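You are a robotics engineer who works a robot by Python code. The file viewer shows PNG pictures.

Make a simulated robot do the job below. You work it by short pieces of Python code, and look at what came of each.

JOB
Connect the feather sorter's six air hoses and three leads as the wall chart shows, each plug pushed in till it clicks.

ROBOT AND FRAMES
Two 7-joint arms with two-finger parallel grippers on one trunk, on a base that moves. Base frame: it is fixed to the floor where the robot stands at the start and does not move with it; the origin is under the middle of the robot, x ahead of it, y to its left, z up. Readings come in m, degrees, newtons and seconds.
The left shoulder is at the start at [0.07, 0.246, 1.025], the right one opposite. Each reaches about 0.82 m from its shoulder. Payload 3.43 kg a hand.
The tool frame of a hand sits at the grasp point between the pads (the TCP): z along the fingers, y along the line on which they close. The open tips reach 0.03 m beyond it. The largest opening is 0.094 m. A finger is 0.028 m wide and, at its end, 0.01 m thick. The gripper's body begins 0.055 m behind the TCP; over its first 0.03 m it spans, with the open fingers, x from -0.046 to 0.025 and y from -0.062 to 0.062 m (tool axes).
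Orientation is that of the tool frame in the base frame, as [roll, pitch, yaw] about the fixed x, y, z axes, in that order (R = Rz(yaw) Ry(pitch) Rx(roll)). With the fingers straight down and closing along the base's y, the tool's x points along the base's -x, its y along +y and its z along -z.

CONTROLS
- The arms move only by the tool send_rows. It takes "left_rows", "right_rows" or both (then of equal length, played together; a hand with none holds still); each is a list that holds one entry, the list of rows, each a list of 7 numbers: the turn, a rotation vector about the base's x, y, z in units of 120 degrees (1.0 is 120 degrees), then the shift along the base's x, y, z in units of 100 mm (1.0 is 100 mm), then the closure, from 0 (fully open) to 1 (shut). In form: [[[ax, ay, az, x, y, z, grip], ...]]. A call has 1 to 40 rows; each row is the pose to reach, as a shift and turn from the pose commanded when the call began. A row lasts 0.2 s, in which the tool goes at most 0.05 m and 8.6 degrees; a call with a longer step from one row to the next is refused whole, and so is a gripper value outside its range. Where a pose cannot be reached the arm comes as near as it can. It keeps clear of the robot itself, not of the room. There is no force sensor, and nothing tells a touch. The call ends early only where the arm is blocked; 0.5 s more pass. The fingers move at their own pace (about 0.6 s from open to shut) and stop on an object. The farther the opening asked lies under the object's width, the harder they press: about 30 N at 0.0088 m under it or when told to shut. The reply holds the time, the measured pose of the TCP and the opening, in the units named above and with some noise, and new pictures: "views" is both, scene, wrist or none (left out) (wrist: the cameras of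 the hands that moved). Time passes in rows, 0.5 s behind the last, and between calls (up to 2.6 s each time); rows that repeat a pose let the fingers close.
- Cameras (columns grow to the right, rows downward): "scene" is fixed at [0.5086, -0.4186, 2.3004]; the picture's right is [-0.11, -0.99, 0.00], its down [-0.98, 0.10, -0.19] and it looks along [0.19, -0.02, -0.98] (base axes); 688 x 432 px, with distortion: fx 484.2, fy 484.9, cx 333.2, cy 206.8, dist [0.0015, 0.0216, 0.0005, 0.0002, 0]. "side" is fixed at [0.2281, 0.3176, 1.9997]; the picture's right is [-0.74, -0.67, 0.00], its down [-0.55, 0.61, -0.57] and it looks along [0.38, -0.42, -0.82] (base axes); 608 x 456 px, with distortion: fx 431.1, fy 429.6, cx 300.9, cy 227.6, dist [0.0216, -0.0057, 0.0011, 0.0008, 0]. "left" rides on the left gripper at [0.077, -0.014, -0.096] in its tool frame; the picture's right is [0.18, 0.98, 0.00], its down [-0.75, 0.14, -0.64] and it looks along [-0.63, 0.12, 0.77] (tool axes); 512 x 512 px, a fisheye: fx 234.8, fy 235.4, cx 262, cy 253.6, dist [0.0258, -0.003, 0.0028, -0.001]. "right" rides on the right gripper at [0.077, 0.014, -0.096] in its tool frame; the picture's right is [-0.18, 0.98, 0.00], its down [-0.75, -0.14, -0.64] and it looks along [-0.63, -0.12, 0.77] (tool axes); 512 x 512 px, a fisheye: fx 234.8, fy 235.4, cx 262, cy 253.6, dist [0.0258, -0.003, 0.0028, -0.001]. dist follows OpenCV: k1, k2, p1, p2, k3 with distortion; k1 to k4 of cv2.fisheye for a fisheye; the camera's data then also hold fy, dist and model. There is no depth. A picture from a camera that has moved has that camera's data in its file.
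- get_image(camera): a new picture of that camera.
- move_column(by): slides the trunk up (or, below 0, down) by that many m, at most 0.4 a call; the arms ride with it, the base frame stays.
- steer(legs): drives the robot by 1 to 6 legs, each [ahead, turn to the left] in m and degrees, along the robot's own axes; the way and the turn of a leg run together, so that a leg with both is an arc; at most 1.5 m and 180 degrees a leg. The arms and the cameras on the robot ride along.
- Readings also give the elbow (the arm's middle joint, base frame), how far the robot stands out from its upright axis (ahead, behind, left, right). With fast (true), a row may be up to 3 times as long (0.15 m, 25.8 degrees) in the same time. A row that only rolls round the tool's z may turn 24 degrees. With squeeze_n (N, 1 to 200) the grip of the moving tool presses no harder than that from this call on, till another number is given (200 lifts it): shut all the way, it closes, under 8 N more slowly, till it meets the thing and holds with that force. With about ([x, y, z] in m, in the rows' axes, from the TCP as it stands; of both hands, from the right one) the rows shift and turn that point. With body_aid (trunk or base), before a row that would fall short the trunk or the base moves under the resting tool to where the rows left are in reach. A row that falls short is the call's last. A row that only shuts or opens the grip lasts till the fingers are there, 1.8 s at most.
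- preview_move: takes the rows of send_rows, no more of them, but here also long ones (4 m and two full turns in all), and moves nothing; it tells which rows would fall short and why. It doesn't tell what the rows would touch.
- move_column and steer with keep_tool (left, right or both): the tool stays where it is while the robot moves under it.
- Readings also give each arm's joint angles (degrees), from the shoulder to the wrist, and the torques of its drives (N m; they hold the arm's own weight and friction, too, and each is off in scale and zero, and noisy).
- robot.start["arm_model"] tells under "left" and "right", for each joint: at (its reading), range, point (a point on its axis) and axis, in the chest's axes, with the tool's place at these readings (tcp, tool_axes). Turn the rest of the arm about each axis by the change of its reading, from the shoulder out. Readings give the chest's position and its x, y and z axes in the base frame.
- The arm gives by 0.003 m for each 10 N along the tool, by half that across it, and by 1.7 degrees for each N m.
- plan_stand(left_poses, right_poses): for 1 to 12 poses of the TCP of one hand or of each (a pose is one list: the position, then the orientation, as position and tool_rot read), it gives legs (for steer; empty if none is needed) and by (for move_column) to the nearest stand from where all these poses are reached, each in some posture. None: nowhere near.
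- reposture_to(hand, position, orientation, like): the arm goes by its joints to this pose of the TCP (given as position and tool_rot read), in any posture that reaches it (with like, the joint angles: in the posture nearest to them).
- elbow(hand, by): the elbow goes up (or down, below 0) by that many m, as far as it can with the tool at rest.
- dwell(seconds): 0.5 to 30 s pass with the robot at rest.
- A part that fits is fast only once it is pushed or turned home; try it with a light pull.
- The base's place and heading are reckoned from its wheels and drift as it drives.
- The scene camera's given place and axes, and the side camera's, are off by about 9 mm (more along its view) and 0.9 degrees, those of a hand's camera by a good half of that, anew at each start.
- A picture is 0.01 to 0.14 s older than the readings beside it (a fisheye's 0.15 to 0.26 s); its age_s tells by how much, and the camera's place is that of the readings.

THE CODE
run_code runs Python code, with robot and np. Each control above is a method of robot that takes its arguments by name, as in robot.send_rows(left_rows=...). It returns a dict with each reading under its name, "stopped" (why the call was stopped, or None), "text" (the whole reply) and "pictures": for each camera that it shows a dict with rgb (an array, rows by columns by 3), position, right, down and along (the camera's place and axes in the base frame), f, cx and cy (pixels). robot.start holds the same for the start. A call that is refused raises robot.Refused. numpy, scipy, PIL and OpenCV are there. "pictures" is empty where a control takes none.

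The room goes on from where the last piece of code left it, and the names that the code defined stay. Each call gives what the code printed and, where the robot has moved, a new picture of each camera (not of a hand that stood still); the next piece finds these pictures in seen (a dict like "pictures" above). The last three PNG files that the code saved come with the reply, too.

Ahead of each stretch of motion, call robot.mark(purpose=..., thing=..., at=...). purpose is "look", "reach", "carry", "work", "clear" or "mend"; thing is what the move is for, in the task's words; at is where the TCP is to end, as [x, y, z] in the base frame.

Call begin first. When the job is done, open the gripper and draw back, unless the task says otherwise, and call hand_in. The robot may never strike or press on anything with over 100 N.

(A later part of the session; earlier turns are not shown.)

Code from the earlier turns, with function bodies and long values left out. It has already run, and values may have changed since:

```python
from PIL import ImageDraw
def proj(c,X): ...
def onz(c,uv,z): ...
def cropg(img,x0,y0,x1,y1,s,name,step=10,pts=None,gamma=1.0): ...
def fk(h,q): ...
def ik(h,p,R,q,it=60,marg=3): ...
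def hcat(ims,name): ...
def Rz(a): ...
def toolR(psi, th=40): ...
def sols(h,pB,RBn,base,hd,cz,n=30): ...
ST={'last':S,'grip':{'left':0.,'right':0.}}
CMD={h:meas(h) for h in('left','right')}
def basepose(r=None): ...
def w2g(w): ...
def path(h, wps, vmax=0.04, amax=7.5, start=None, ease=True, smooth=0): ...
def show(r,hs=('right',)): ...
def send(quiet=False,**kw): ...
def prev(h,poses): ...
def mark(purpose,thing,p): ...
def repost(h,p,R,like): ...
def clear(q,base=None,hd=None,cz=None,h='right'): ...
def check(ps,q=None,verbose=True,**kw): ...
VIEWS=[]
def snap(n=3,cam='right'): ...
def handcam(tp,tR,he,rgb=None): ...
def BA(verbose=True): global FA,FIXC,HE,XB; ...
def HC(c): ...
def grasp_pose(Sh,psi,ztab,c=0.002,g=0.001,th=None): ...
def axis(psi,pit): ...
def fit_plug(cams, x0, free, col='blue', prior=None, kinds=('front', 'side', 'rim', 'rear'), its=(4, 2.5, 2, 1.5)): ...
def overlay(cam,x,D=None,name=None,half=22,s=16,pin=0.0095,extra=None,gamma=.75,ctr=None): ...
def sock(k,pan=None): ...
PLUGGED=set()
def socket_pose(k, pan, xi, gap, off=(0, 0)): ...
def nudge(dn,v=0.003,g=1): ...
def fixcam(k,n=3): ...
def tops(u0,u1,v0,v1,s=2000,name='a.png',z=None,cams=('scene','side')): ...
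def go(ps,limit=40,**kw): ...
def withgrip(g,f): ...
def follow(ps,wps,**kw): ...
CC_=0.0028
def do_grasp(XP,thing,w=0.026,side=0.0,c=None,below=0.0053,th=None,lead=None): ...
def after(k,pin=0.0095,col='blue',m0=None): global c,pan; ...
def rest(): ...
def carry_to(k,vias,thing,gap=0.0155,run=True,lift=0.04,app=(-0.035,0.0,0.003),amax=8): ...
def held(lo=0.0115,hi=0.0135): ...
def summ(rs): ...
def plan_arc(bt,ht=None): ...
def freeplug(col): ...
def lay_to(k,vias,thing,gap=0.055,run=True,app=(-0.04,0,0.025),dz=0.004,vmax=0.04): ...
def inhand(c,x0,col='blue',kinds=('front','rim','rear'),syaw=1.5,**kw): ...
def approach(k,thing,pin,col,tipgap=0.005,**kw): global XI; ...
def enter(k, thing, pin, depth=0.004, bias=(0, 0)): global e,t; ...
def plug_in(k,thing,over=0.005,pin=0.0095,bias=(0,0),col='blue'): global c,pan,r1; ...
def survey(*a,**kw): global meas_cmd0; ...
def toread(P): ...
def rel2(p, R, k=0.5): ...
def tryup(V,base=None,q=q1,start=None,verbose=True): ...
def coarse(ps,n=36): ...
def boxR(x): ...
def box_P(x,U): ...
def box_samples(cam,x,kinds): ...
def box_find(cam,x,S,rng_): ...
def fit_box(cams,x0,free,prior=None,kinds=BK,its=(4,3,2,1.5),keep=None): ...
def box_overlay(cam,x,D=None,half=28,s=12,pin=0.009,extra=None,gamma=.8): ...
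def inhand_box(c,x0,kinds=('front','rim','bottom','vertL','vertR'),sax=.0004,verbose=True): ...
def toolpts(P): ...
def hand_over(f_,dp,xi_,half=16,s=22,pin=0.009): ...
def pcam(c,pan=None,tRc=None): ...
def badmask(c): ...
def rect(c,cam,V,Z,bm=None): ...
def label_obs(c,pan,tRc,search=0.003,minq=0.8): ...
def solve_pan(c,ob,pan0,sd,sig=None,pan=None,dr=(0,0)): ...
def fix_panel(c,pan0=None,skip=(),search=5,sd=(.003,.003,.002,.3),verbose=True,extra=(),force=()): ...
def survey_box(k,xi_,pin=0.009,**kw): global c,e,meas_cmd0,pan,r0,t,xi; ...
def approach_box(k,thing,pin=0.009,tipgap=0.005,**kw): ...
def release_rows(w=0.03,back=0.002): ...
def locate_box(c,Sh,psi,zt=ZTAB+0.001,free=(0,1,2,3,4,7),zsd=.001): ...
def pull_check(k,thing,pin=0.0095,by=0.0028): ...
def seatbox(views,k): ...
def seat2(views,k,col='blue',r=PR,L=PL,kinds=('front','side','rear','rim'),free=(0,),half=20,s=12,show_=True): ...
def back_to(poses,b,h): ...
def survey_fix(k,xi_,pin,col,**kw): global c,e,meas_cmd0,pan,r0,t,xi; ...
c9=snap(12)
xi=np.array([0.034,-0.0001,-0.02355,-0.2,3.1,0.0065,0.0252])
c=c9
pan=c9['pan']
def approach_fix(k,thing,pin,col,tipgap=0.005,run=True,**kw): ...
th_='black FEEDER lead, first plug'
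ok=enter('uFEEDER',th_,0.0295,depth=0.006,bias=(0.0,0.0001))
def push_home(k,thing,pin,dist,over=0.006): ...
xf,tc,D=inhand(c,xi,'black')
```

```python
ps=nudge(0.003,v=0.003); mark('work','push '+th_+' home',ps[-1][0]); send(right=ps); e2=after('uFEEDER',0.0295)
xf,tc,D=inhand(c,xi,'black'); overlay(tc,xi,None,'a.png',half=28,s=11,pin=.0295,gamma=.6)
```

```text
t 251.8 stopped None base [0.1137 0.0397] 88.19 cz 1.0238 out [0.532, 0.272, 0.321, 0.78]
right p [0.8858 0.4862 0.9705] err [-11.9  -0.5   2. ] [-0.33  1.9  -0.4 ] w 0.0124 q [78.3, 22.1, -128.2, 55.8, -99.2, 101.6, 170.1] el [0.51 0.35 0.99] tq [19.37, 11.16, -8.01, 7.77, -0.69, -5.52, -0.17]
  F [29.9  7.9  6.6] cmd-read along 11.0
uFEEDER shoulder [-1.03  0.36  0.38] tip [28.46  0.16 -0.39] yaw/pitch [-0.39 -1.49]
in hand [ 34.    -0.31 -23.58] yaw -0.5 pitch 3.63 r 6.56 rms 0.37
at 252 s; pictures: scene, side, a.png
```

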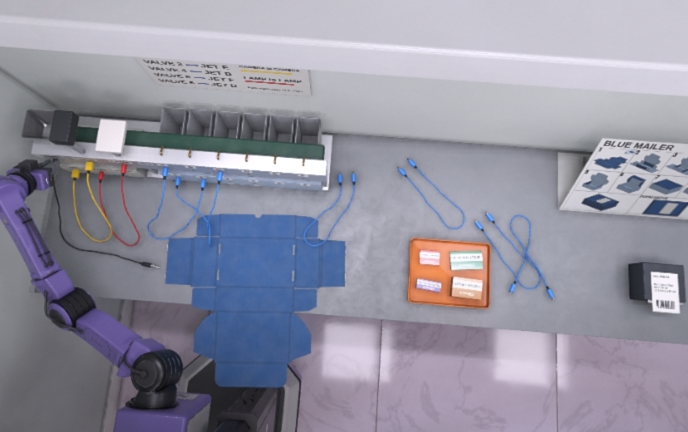

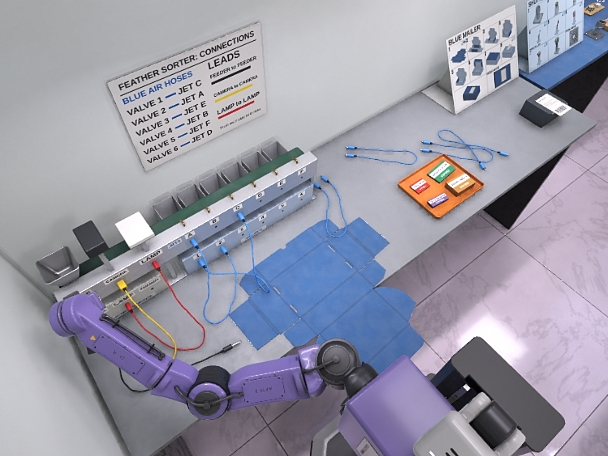

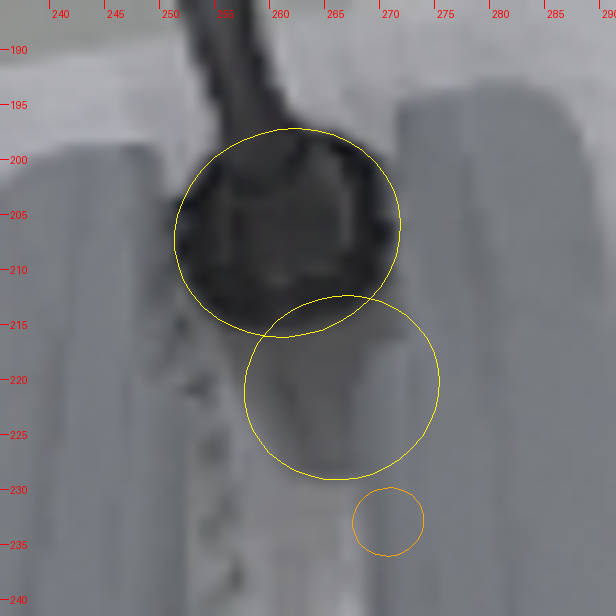

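```python
e3=pull_check('uFEEDER',th_,0.0295)
tops(0.52,0.95,0.12,0.58,1600,'a.png',z=0.787)
```

```text
t 252.9 stopped None base [0.1137 0.0398] 88.09 cz 1.022 out [0.53, 0.272, 0.313, 0.779]
right p [0.8839 0.4861 0.9701] err [-0.  -1.1  1.6] [ 0.17 -0.22  0.22] w 0.0124 q [76.1, 20.3, -129.5, 60.5, -97.6, 101.4, 169.0] el [0.5  0.35 0.98] tq [14.82, 2.88, -4.27, 4.89, -0.32, -0.05, 0.0]
  F [-4.9 -4.7 -3.7] cmd-read along -0.9
uFEEDER shoulder [-1.3   0.25  0.39] tip [28.2   0.22  0.29] yaw/pitch [-0.06 -0.19]
at 253 s; pictures: scene, left, side, a.png
```

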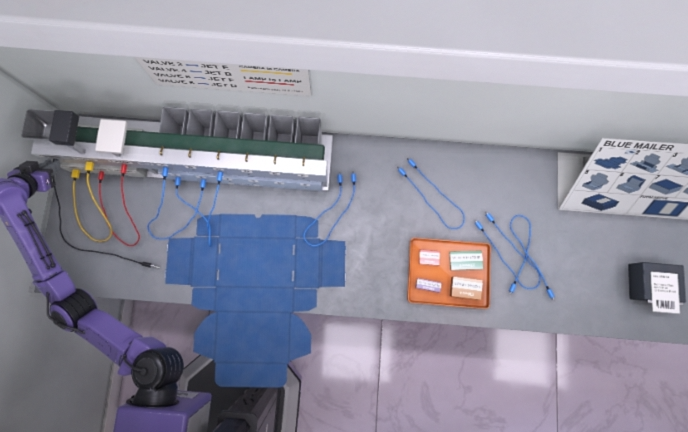

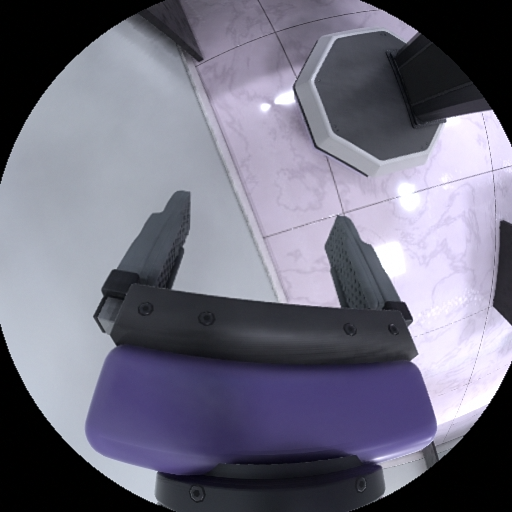

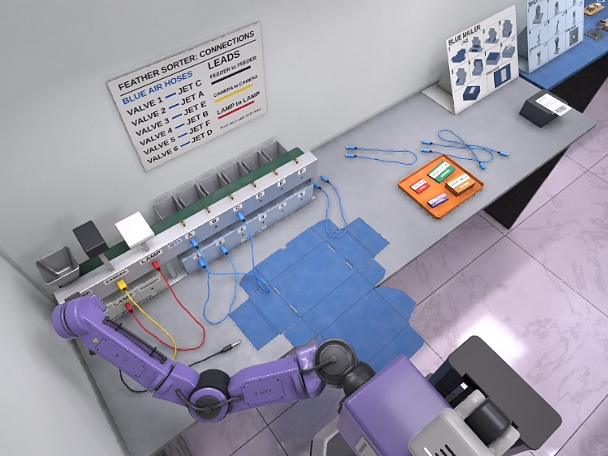

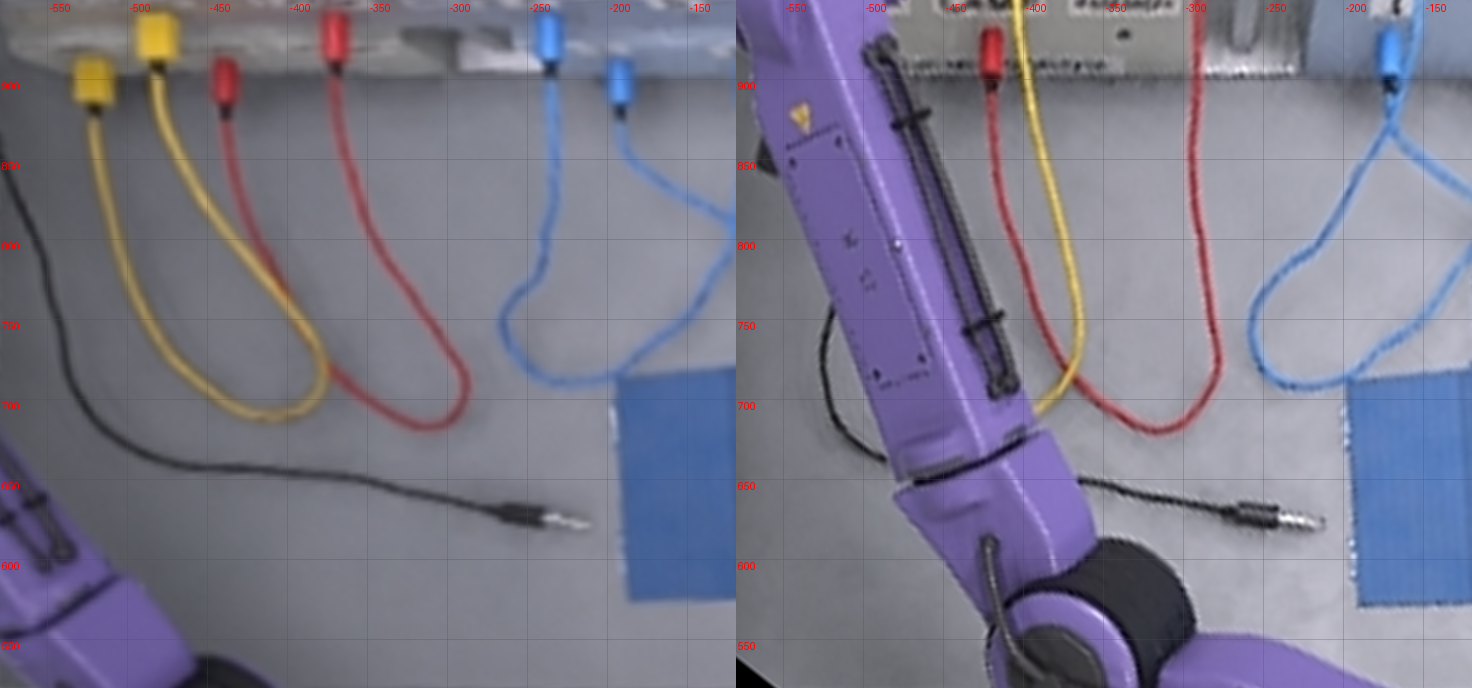

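```python
PLUGGED.add('uFEEDER'); PAN=pan.copy()
KS2=np.r_[toread([0.626,0.2405]),0.7866]; print(KS2)
G=w2g(0.03); pg,Rg=grasp_pose(KS2,-100,0.7812,c=CC_,th=48)
ps=release_rows(); p1,R1=ps[-1][:2]
psA=follow(ps,[(p1+[-0.05,0,0.04],R1,G,0.022),(np.array([0.73,0.40,1.02]),toolR(-30,44),G),(np.array([0.65,0.30,0.93]),toolR(-85,48),G),(pg+[0,0,.05],Rg,G),(pg,Rg,G)],smooth=1.0,amax=8)
rs=check(psA); summ(rs); prev('right',psA)
b0,h0=basepose()
for q_,el,mg in sorted(sols('right',pg,Rg,b0,h0,1.0225,80),key=lambda s:-s[2])[:16]: print(q_.round(),el.round(2),round(mg),clear(q_))
```

```text
[0.6343 0.2333 0.7866]
sim ok False end q [  38.   -5. -117.  117. -161.  161.  169.] el [0.37 0.29 0.8 ] clear 0.018 ('hand', 'lamp')
    min [  38.   -5. -142.   59. -161.  107.  160.] max [  72.   26. -117.  118.  -90.  161.  169.]
preview 21 right hand would fall short: row 15, 16, 17, 18, 19, 20, 21 (row 15: joint 5, 7 at its end (1 is at the shoulder); short by 0.018 m and 7.0 degrees; another posture of the arm reaches the last pose; with body_aid the robot looks for a place from which the rows are in reach)
[115.  -1. -55. 103.  45. -88. 150.] [0.39 0.37 1.13] 22 (0.02170429177814326, 'hand', 'bench')
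[114.  -2. -56. 103.  46. -89. 150.] [0.39 0.37 1.12] 21 (0.02169190873905591, 'hand', 'bench')
[114.  -2. -56. 103.  46. -89. 150.] [0.39 0.37 1.12] 21 (0.021684094887988503, 'hand', 'bench')
[154.  43. -28. 103. 107. 101. -38.] [0.57 0.21 1.19] 16 (0.02168618832135738, 'hand', 'bench')
[104.  -7. -64. 103.  60. -94. 143.] [0.36 0.39 1.08] 16 (0.021690612999354375, 'hand', 'bench')
[157.  47. -27. 103. 101. 105. -37.] [0.59 0.19 1.19] 13 (0.02170150757489009, 'hand', 'bench')
[ 97. -10. -71. 103.  70. -99. 140.] [0.35 0.39 1.05] 13 (0.02169313785065674, 'hand', 'bench')
[  93.  -12.  -74.  103.   75. -103.  138.] [0.34 0.39 1.03] 11 (0.021680533514734757, 'hand', 'bench')
[  59.  -12. -104.  103.  123. -141.  144.] [0.34 0.35 0.88] 11 (0.021682026705151736, 'hand', 'bench')
[129.  11. -43. 103. 153.  85. -62.] [0.45 0.33 1.18] 11 (0.021694261595289088, 'hand', 'bench')
[ 28. 101. 131. 103.  41. 154. -52.] [0.65 0.09 1.06] 10 (0.02168351542746705, 'hand', 'bench')
[  82.  -14.  -84.  103.   89. -112.  137.] [0.33 0.39 0.98] 9 (0.02168144831783214, 'hand', 'bench')
[  29.  101.  130.  103.   -8. -155. -101.] [0.65 0.09 1.06] 9 (0.021667477433233828, 'hand', 'bench')
[  72.  -14.  -93.  103.  102. -123.  138.] [0.33 0.38 0.93] 9 (0.02168430226958218, 'hand', 'bench')
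[  29.  101.  130.  103.   -8. -155. -101.] [0.65 0.09 1.06] 9 (0.021672445586004452, 'hand', 'bench')
[  75.  -14.  -90.  103.   97. -119.  137.] [0.33 0.38 0.95] 9 (0.02168226348555935, 'hand', 'bench')
at 253 s; pictures: scene, side
```

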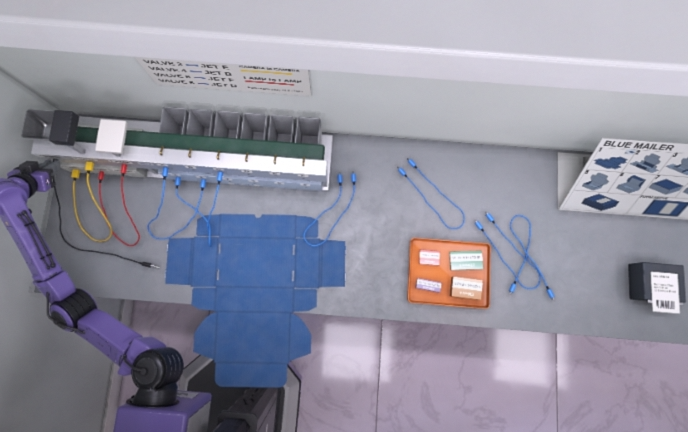

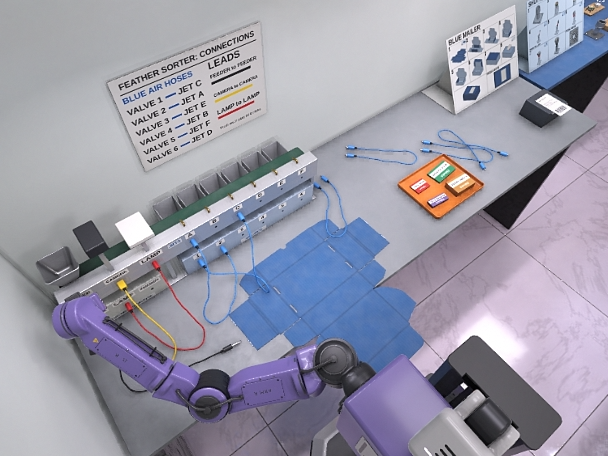

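```python
def jtest(q0,q1,n=21,verbose=True):
    base,hd=basepose(); o_=np.r_[base,ST['last']['chest position'][2]]; Rb=Rz(hd); P=[];cl=[]
    for s_ in np.linspace(0,1,n):
        q=np.array(q0)*(1-s_)+np.array(q1)*s_; p,R,pts,_=fk('right',np.radians(q)); P.append(Rb@p+o_); cl.append(clear(q))
    P=np.array(P); d=P[-1]-P[0]; tt=np.clip((P-P[0])@d/(d@d),0,1); dev=np.linalg.norm(P-P[0]-tt[:,None]*d,axis=1).max()
    if verbose: print('  dev',dev.round(3),'sink',(min(P[0,2],P[-1,2])-P[:,2].min()).round(3),'clear',min(cl),'max',P.max(0).round(2))
    return dev,min(cl)
for Ps,a_,t_ in(([0.74,0.37,1.08],-10,44),([0.72,0.32,1.08],-15,55),([0.74,0.30,1.10],-15,70)):
    psA=follow(ps,[(p1+[-0.05,0,0.04],R1,G,0.022),(np.array(Ps),toolR(a_,t_),G)],smooth=1.0,amax=8); rs=check(psA); qa=rs[-1][0]
    for Pe in (pg+[0,0,0.12],pg+[0,0,0.18]):
        for like in([100,-8,-70,103,65,-98,140],[75,-14,-90,103,97,-119,137]):
            q_,ok=ik('right',(Pe-np.r_[b0,1.0225])@Rz(h0),Rz(h0).T@Rg,np.radians(like)); print(np.degrees(q_).round(),ok,end=''); jtest(qa,np.degrees(q_))
```

```text
sim ok False end q [  70.    4. -142.  105. -125.  127.  139.] el [0.41 0.38 0.95] clear 0.018 ('hand', 'lamp')
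[ 110.  -13.  -78.  104.   61. -109.  141.] True  dev 0.184 sink 0.0 clear (0.06712993466916539, 'hand', 'lamp') max [0.87 0.39 1.2 ]
[  85.  -13. -101.  104.   90. -129.  133.] True  dev 0.19 sink 0.0 clear (0.09759429591550375, 'hand', 'lamp') max [0.83 0.43 1.25]
[ 115.  -13.  -83.  102.   58. -117.  142.] True  dev 0.205 sink 0.0 clear (0.0765921020319716, 'hand', 'lamp') max [0.86 0.39 1.24]
[  90.  -12. -106.  102.   86. -134.  133.] True  dev 0.218 sink 0.0 clear (0.11096346685310143, 'hand', 'lamp') max [0.82 0.43 1.29]
sim ok False end q [  62.    0. -144.  119. -123.  115.  144.] el [0.39 0.37 0.91] clear 0.018 ('hand', 'lamp')
[ 110.  -13.  -78.  104.   61. -109.  141.] True  dev 0.176 sink 0.0 clear (0.07795261360387051, 'hand', 'lamp') max [0.85 0.34 1.2 ]
[  85.  -13. -101.  104.   90. -129.  133.] True  dev 0.187 sink 0.0 clear (0.11006632791148274, 'hand', 'lamp') max [0.8  0.39 1.25]
[ 115.  -13.  -83.  102.   58. -117.  142.] True  dev 0.193 sink 0.0 clear (0.08520498533601052, 'hand', 'lamp') max [0.84 0.34 1.23]
[  90.  -12. -106.  102.   86. -134.  133.] True  dev 0.21 sink 0.0 clear (0.11875129336822306, 'wrist', 'lwall') max [0.8  0.38 1.28]
sim ok False end q [  54.    3. -144.  123. -110.   99.  152.] el [0.4  0.35 0.87] clear 0.018 ('hand', 'lamp')
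[ 110.  -13.  -78.  104.   61. -109.  141.] True  dev 0.145 sink 0.0 clear (0.07737979380323867, 'hand', 'lamp') max [0.84 0.32 1.2 ]
[  85.  -13. -101.  104.   90. -129.  133.] True  dev 0.157 sink 0.0 clear (0.09102544613114144, 'upper', 'bench') max [0.8  0.36 1.25]
[ 115.  -13.  -83.  102.   58. -117.  142.] True  dev 0.16 sink 0.0 clear (0.08406362615358026, 'hand', 'lamp') max [0.83 0.32 1.23]
[  90.  -12. -106.  102.   86. -134.  133.] True  dev 0.18 sink 0.0 clear (0.09102544613114144, 'upper', 'bench') max [0.79 0.36 1.28]
at 253 s; pictures: none, as the robot has not moved
```

```python
psA=follow(ps,[(p1+[-0.05,0,0.04],R1,G,0.022),(np.array([0.72,0.33,1.08]),toolR(-12,56),G)],smooth=1.0,amax=8)
if prev('right',psA):
    mark('clear','black FEEDER lead, first plug',psA[-1][0]); go(psA,quiet=True); show(ST['last'])
    qa=np.array(ST['last']['right_joint angles']); b0,h0=basepose(); cz=ST['last']['chest position'][2]
    for like in([100,-8,-70,103,65,-98,140],[85,-13,-85,103,85,-110,137]):
        q_,ok=ik('right',(pg+[0,0,0.055]-np.r_[b0,cz])@Rz(h0),Rz(h0).T@Rg,np.radians(like)); print(np.degrees(q_).round(),ok,end=''); jtest(qa,np.degrees(q_))
    cv_=snap(6); fix_panel(cv_,PAN); ims=seat2([cv_],'uFEEDER','black',r=.0065,L=.0252,kinds=('front',))+seatbox([cv_],'uCAMERA'); hcat(ims,'a.png')
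```

```text
preview 13 every row is in reach
t 256.0 stopped None base [0.1137 0.0397] 88.19 cz 1.023 out [0.417, 0.272, 0.314, 0.629]
right p [0.7211 0.3248 1.0808] err [ 1.1 -5.2  0.8] [ 0.16 -0.04  0.04] w 0.0303 q [65.0, -6.2, -141.5, 119.4, -120.3, 105.4, 146.9] el [0.36 0.37 0.92] tq [12.86, 2.76, -5.32, 0.45, -0.03, -0.52, 0.04]
[ 105.  -11.  -73.  105.   64. -102.  140.] True  dev 0.157 sink 0.0 clear (0.07718793535261015, 'hand', 'bench') max [0.85 0.36 1.16]
[  88.  -14.  -87.  105.   83. -115.  135.] True  dev 0.155 sink 0.0 clear (0.0771839363127299, 'hand', 'bench') max [0.82 0.39 1.2 ]
too few landmarks 0
Traceback (most recent call last):
  File "code139", line 7, in <module>
    cv_=snap(6); fix_panel(cv_,PAN); ims=seat2([cv_],'uFEEDER','black',r=.0065,L=.0252,kinds=('front',))+seatbox([cv_],'uCAMERA'); hcat(ims,'a.png')
                 ~~~~~~~~~^^^^^^^^^
  File "code104", line 21, in fix_panel
    if verbose: print('pan',pan.round(4),'dr',dr.round(2),len(ob),'rms',rr.std().round(2),[o[0] for o in ob])
                                                                        ^^
UnboundLocalError: cannot access local variable 'rr' where it is not associated with a value
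at 256 s; pictures: scene, right, side
```

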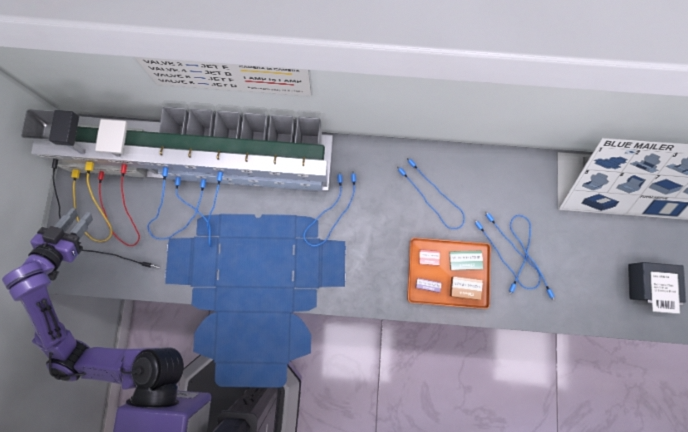

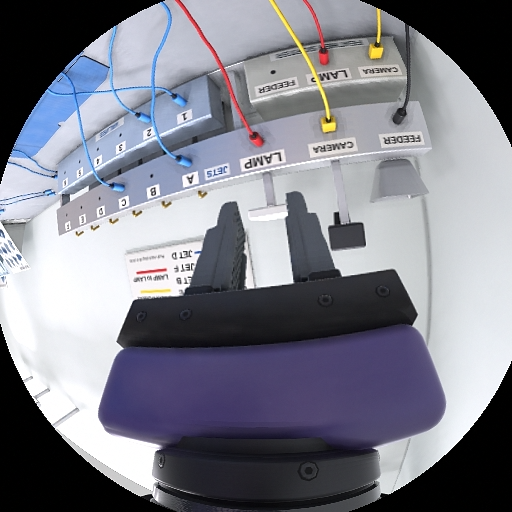

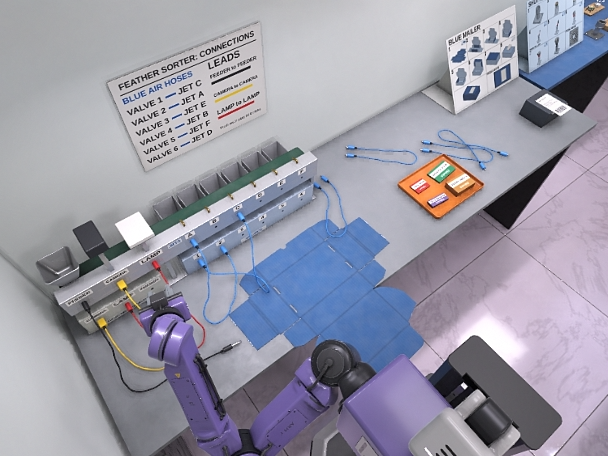

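```python
mark('reach','black FEEDER lead, second plug',pg)
repost('right',pg+[0,0,0.055],Rg,[88,-14,-87,105,83,-115,135]); rest(); cc=snap(8)
cropg(cc['rgb'],60,0,460,280,3,'b.png',20)
hc=HC(cc); print(proj(hc,[KS2,KS2-axis(-100,0)*0.0252]))
```

```text
t 260.9 stopped None base [0.1137 0.0397] 88.19 cz 1.0196 out [0.445, 0.272, 0.313, 0.595]
right p [0.639  0.2671 0.8696] err [-1.3 -0.1  1.9] [-0.02 -0.13 -0.16] w 0.0303 q [94.1, -14.7, -82.5, 104.6, 76.6, -111.3, 137.3] el [0.33 0.39 1.04] tq [13.81, 0.77, -8.54, -0.78, -0.58, -0.43, -0.03]
[[256.0509 140.0963]
 [250.525  122.9332]]
at 261 s; pictures: scene, right, side, b.png
```

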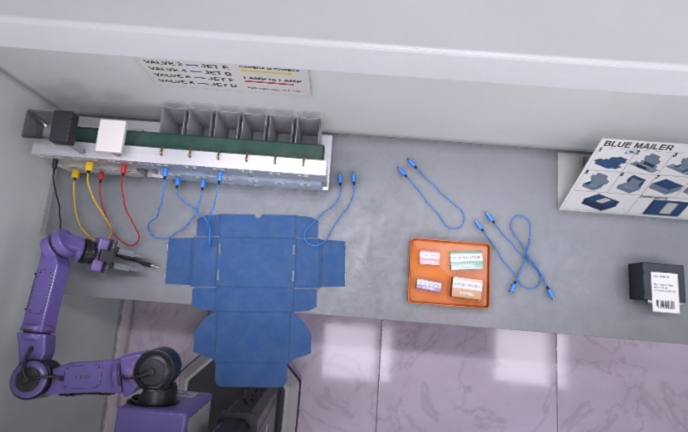

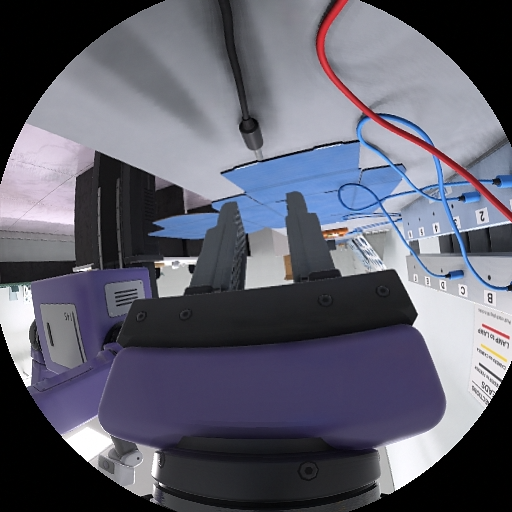

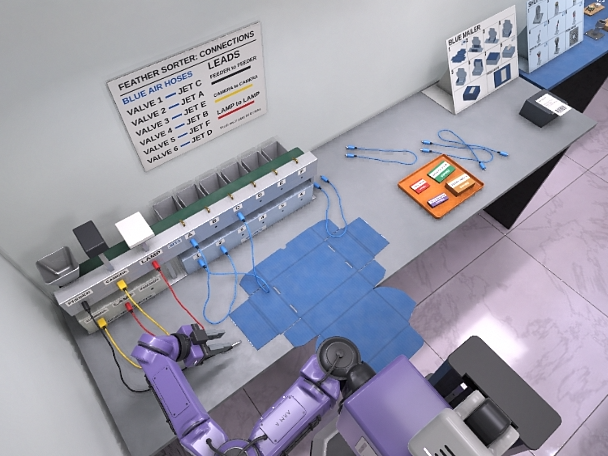

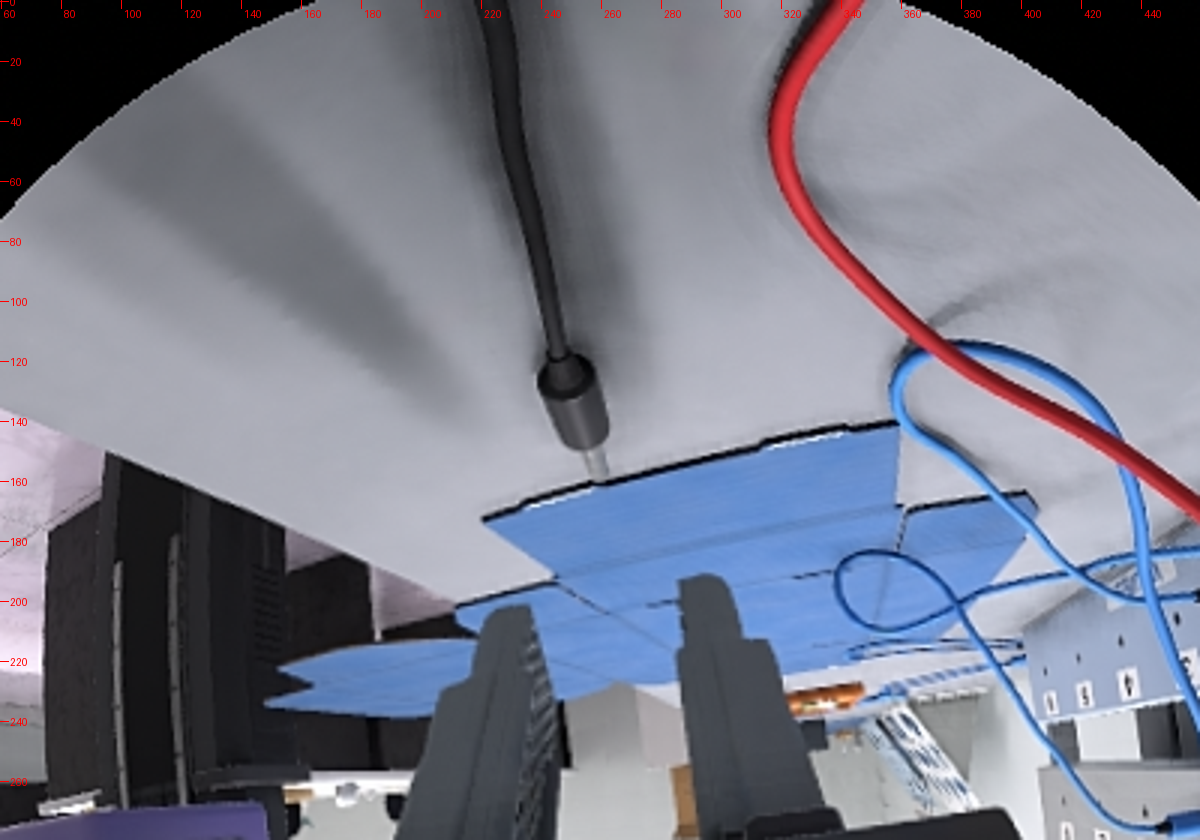

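```python
TH=48; RL=toolR(0,48)
z=0.7873; Q=onz(hc,[(248,125),(254,143)],z); d=Q[1]-Q[0]; psi=np.degrees(np.arctan2(d[1],d[0]))
x,rms,D=fit_plug([hc],np.r_[Q[1],psi,0,0.0065,0.0252],[0,1,3,5,6],'black',its=(4,3,2,1.5)); print(x.round(4),round(rms,2))
XP,rms,D=fit_plug([hc],np.r_[x[:5],0.0065,0.0252],[0,1,3,4],'black',prior=lambda y:[y[4]/1.],its=(2,1.5)); print(XP.round(4),round(rms,2))
a=overlay(hc,XP,D[0],half=30,s=11,pin=0.0295,ctr=proj(hc,x[:3])[0],gamma=.7)
X0k,c=do_grasp(XP,'black FEEDER lead, second plug',w=0.026,below=0.0053,c=0.0028)
print(held()); c2=snap(8)
XI,tc,D=inhand(c2,X0k,'black',kinds=('front','rear','rim'))
hcat([a,overlay(tc,XI,D[0],half=28,s=12,pin=0.0295,gamma=.5)],'a.png')
```

```text
[  0.6322   0.2319   0.7873 -99.7657   0.       0.0068   0.026 ] 0.27
[  0.6321   0.2312   0.7873 -99.4474   1.6614   0.0065   0.0252] 0.43
sim ok True end q [  89.  -13.  -78.  104.   80. -105.  136.] el [0.33 0.39 1.01] clear 0.02 ('hand', 'bench')
t 263.1 stopped None base [0.1137 0.0397] 88.19 cz 1.0196 out [0.444, 0.272, 0.313, 0.592]
right p [0.6404 0.2646 0.8105] err [ 1.8 -1.   0. ] [-0.13 -0.18 -0.14] w 0.0122 q [89.3, -14.0, -77.5, 103.3, 79.3, -105.7, 137.4] el [0.34 0.39 1.01] tq [14.11, 0.39, -8.06, 0.59, -0.59, -0.32, 0.01]
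expected in hand [ 34.2  -2.8 -23.3]
True
in hand [ 34.2   -1.13 -24.74] yaw -2.31 pitch 0.55 r 6.67 rms 0.31
at 263 s; pictures: scene, right, side, a.png
```

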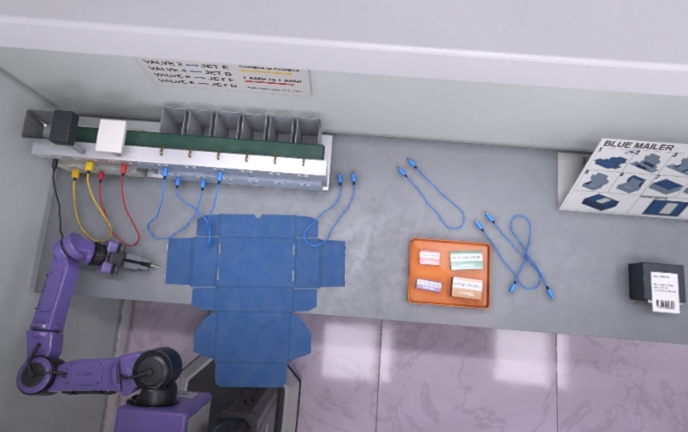

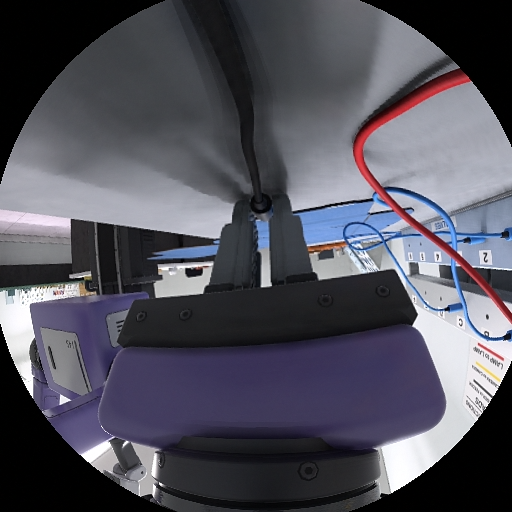

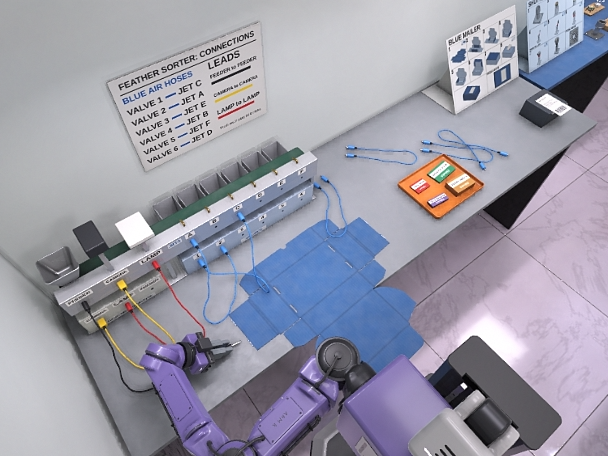

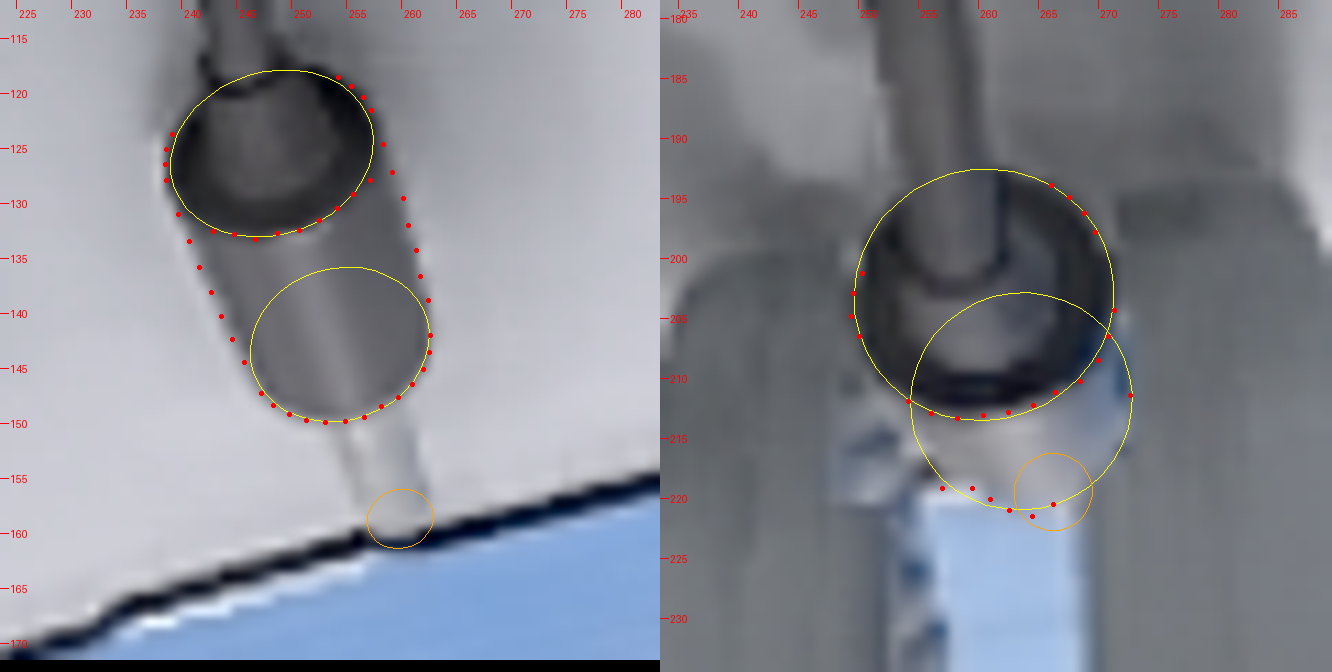

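```python
def rear_size(v,x0,th,col='black',kinds=('rear','rim')):
    tc=handcam(np.zeros(3),toolR(0,th),HE,v['rgb']); x,rms,D=fit_plug([tc],x0,[1,2,5],col,kinds=kinds,its=(2.5,2,1.5))
    dist=np.linalg.norm(x[:3]-x[6]*axis(x[3],x[4])-tc['position']); return x,dist,rms
ks=[i for i,v in enumerate(VIEWS) if i>68 and 0.011<v['w']<0.0135]
for i in ks:
    th=48 if i>=len(VIEWS)-2 else 40
    x0=np.array([0.0352,0,-0.0245,0,1.5,0.0065,0.0252]) if th==40 else np.array([0.0342,-0.0005,-0.0247,0,0,0.0065,0.0252])
    x,dist,rms=rear_size(VIEWS[i],x0,th); print(i,th,(x[[1,2,5]]*1e3).round(2),round(dist,4),round(rms,2))
x,rms,D=fit_plug([HC(cc),HC(c2)],XP,[0,1,2,5],'black',kinds=('rim','rear'),its=(5,4,3,2,1.5)); print(x.round(4),rms,(RL@((x[:3]-c2['tp'])@c2['tR'])*1e3).round(2))
ims=[]
for k in('side','scene'):
    f_=fixcam(k,8); q=proj(f_,[0.626,0.245,0.79])[0]; x0,y0=int(q[0])-22,int(q[1])-22
    ims.append(cropg(f_['rgb'],x0,y0,x0+44,y0+44,16,None,5,gamma=.7))
hcat(ims,'a.png')
```

```text
73 40 [ -0.11 -24.57   6.61] 0.1492 0.43
74 40 [ -0.11 -24.58   6.61] 0.1492 0.43
75 40 [ -0.02 -24.43   6.52] 0.1491 0.31
76 40 [ -0.07 -24.83   6.56] 0.1493 0.35
77 40 [ -0.06 -24.83   6.56] 0.1493 0.35
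78 40 [ -0.14 -24.85   6.56] 0.1493 0.36
79 40 [ -0.12 -24.91   6.52] 0.1493 0.37
80 40 [ -0.23 -25.04   6.62] 0.1494 0.33
81 40 [ -0.22 -25.04   6.62] 0.1494 0.33
82 40 [ -0.19 -24.98   6.62] 0.1494 0.36
85 48 [ -0.14 -25.     6.67] 0.1453 0.27
86 48 [ -0.14 -25.     6.67] 0.1453 0.27
[  0.6343   0.2294   0.7859 -99.4474   1.6614   0.0068   0.0252] 0.3317257635635973 [ 35.67  -0.35 -24.7 ]
at 263 s; pictures: a.png
```

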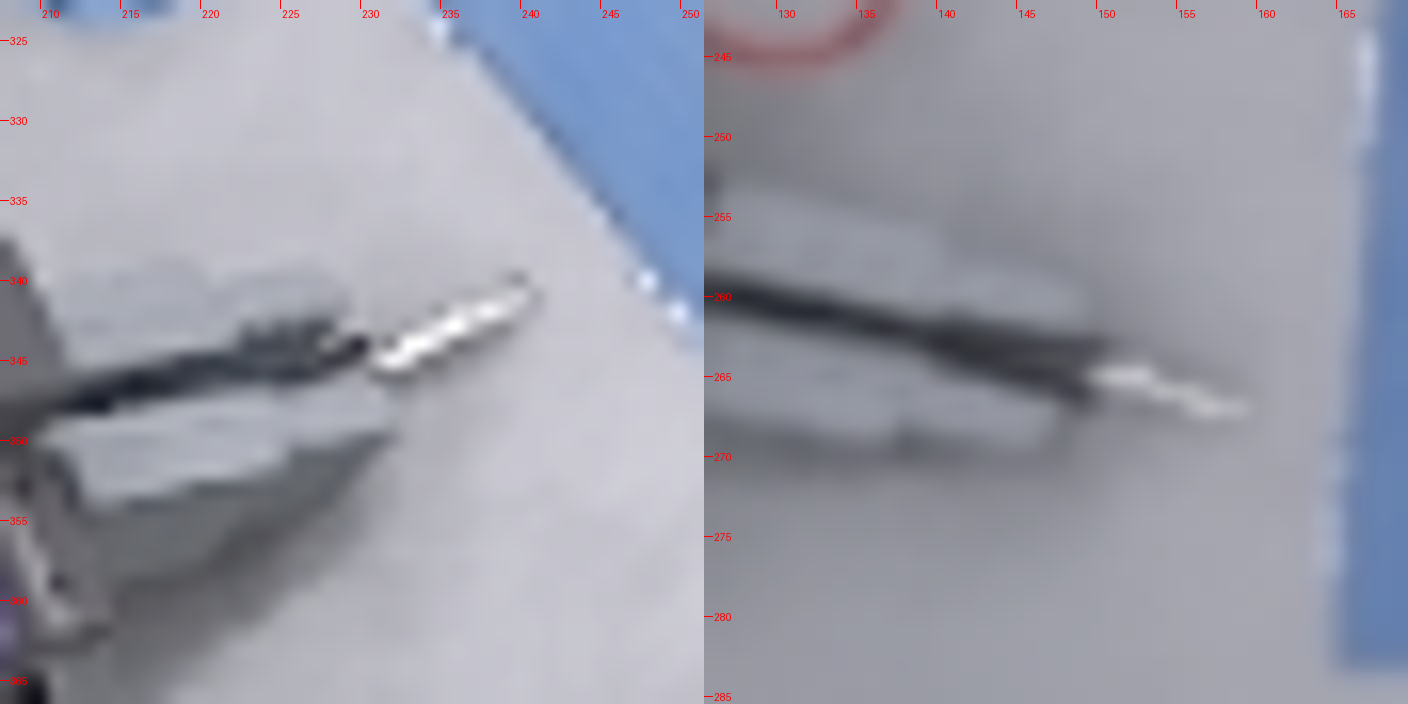

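```python
XI=np.array([0.034,-0.0002,-0.0247,-0.3,0.5,0.0065,0.0252])
ok=carry_to('lFEEDER',[([0.635,0.27,0.87],-62),([0.68,0.322,0.862],-15),([0.75,0.329,0.84],-1.5)],'black FEEDER lead, second plug to lower FEEDER socket',gap=0.039)
if ok: survey_fix('lFEEDER',XI,0.0295,'black')
```

```text
sim ok True end q [131.   9. -59. 110. -50.   2. 100.] el [0.44 0.32 1.19] clear 0.032 ('hand', 'bench')
q6 [-106, -105, -82, -70, -57, -43, -25, -2, 4, 2]
preview 20 every row is in reach
t 269.1 stopped None base [0.1137 0.0397] 88.19 cz 1.0221 out [0.417, 0.272, 0.313, 0.744]
right p [0.8408 0.3268 0.8539] err [-0.  -0.2 -0.3] [-0.07  0.1  -0.17] w 0.012 q [130.2, 7.9, -57.9, 109.7, -61.4, 1.9, 112.7] el [0.44 0.32 1.19] tq [11.65, -5.49, -5.71, -4.79, 0.06, -0.13, -0.01]
pan [ 0.9089  0.1636  0.8291 -1.7607] dr [0.08 0.04] 12 rms 0.04 ['tV2', 'tlLAMP0', 'tlLAMP2', 'tlCAMERA0', 'tlCAMERA1', 'tlCAMERA2', 'tuFEEDER0', 'tuFEEDER1', 'fs0', 'fs4', 'B', 'V3']
in hand [ 34.    -1.14 -24.92] yaw -2.11 pitch -0.16 r 6.73 rms 0.35
lFEEDER shoulder [-39.39   1.07  -0.26] tip [-9.89  1.11 -0.33] yaw/pitch [ 0.08 -0.14]
at 269 s; pictures: scene, right, side, a.png
```

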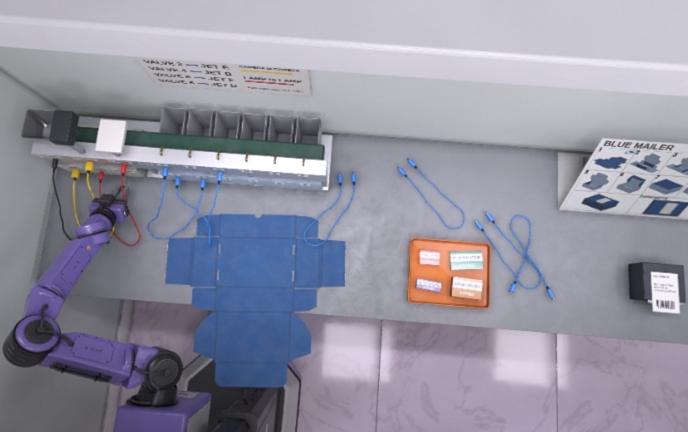

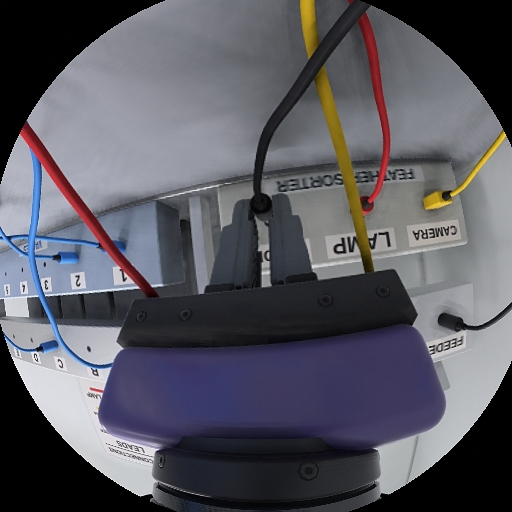

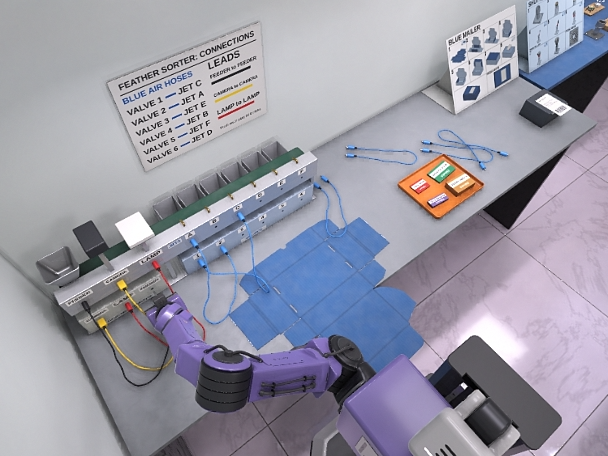

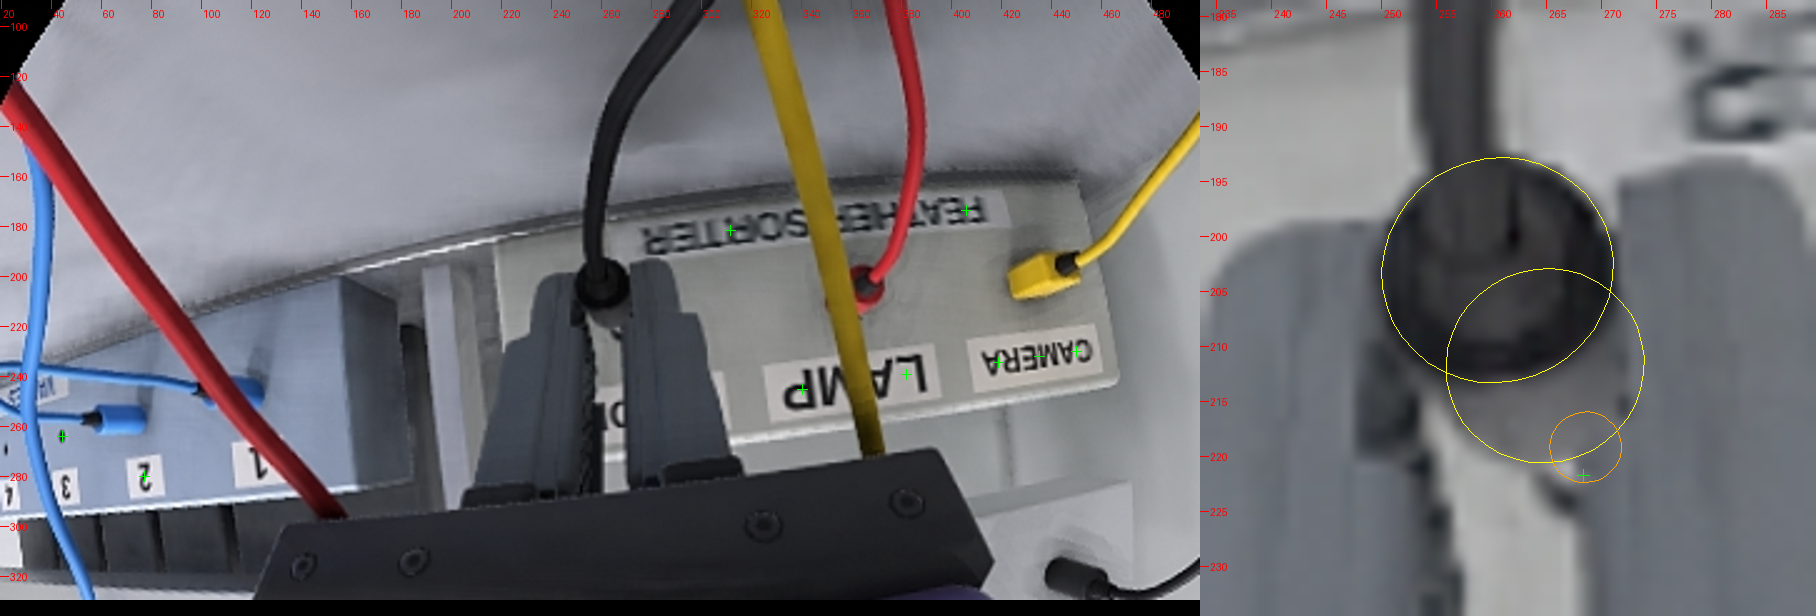

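```python
c9=snap(12); fix_panel(c9,pan,skip=('lFEEDER',)); hc=handcam(c9['tp'],c9['tRc'],HE,c9['rgb']); tc=handcam(np.zeros(3),RL,HE,c9['rgb'])
s=36;x0,y0=252,208; im=cropg(c9['rgb'],x0,y0,x0+24,y0+22,s,None,2); raw=im.copy(); dr=ImageDraw.Draw(im); T=lambda q:[((u-x0+.5)*s,(v-y0+.5)*s) for u,v in q]
a=np.linspace(0,2*np.pi,40)[:,None]; ring=np.cos(a)*[0,1,0]+np.sin(a)*[0,0,1]
dr.line(T(proj(hc,sock('lFEEDER',c9['pan'])+0.0039*ring)),fill='lime')
for d_,r_ in((0,.0065),(0.015,.003175),(0.0265,.003175),(0.0295,.002)): dr.line(T(proj(tc,xi[:3]+d_*axis(xi[3],xi[4])+r_*ring)),fill='yellow')
hcat([raw,im],'a.png')
ims=seat2([c9],'uFEEDER','black',r=.0065,L=.0252,kinds=('front',))
for k in('V1','V2','C'): ims+=seat2([c9],k,kinds=('front',))
hcat(ims,'b.png')
```

```text
pan [ 0.9089  0.1636  0.8291 -1.7661] dr [0.08 0.04] 12 rms 0.04 ['tV2', 'tlLAMP0', 'tlLAMP2', 'tlCAMERA0', 'tlCAMERA1', 'tlCAMERA2', 'tuFEEDER0', 'tuFEEDER1', 'fs0', 'fs4', 'B', 'V3']
uFEEDER ('front',) [0.52 0.   0.  ] [0. 0.] [ 6.5 25.2] rms 0.13
V1 ('front',) [-0.41  0.    0.  ] [0. 0.] [ 6.7 26.2] rms 0.23
V2 ('front',) [-1.7  0.   0. ] [0. 0.] [ 6.7 26.2] rms 0.28
C ('front',) [-2.15  0.    0.  ] [0. 0.] [ 6.7 26.2] rms 0.33
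at 269 s; pictures: a.png, b.png
```

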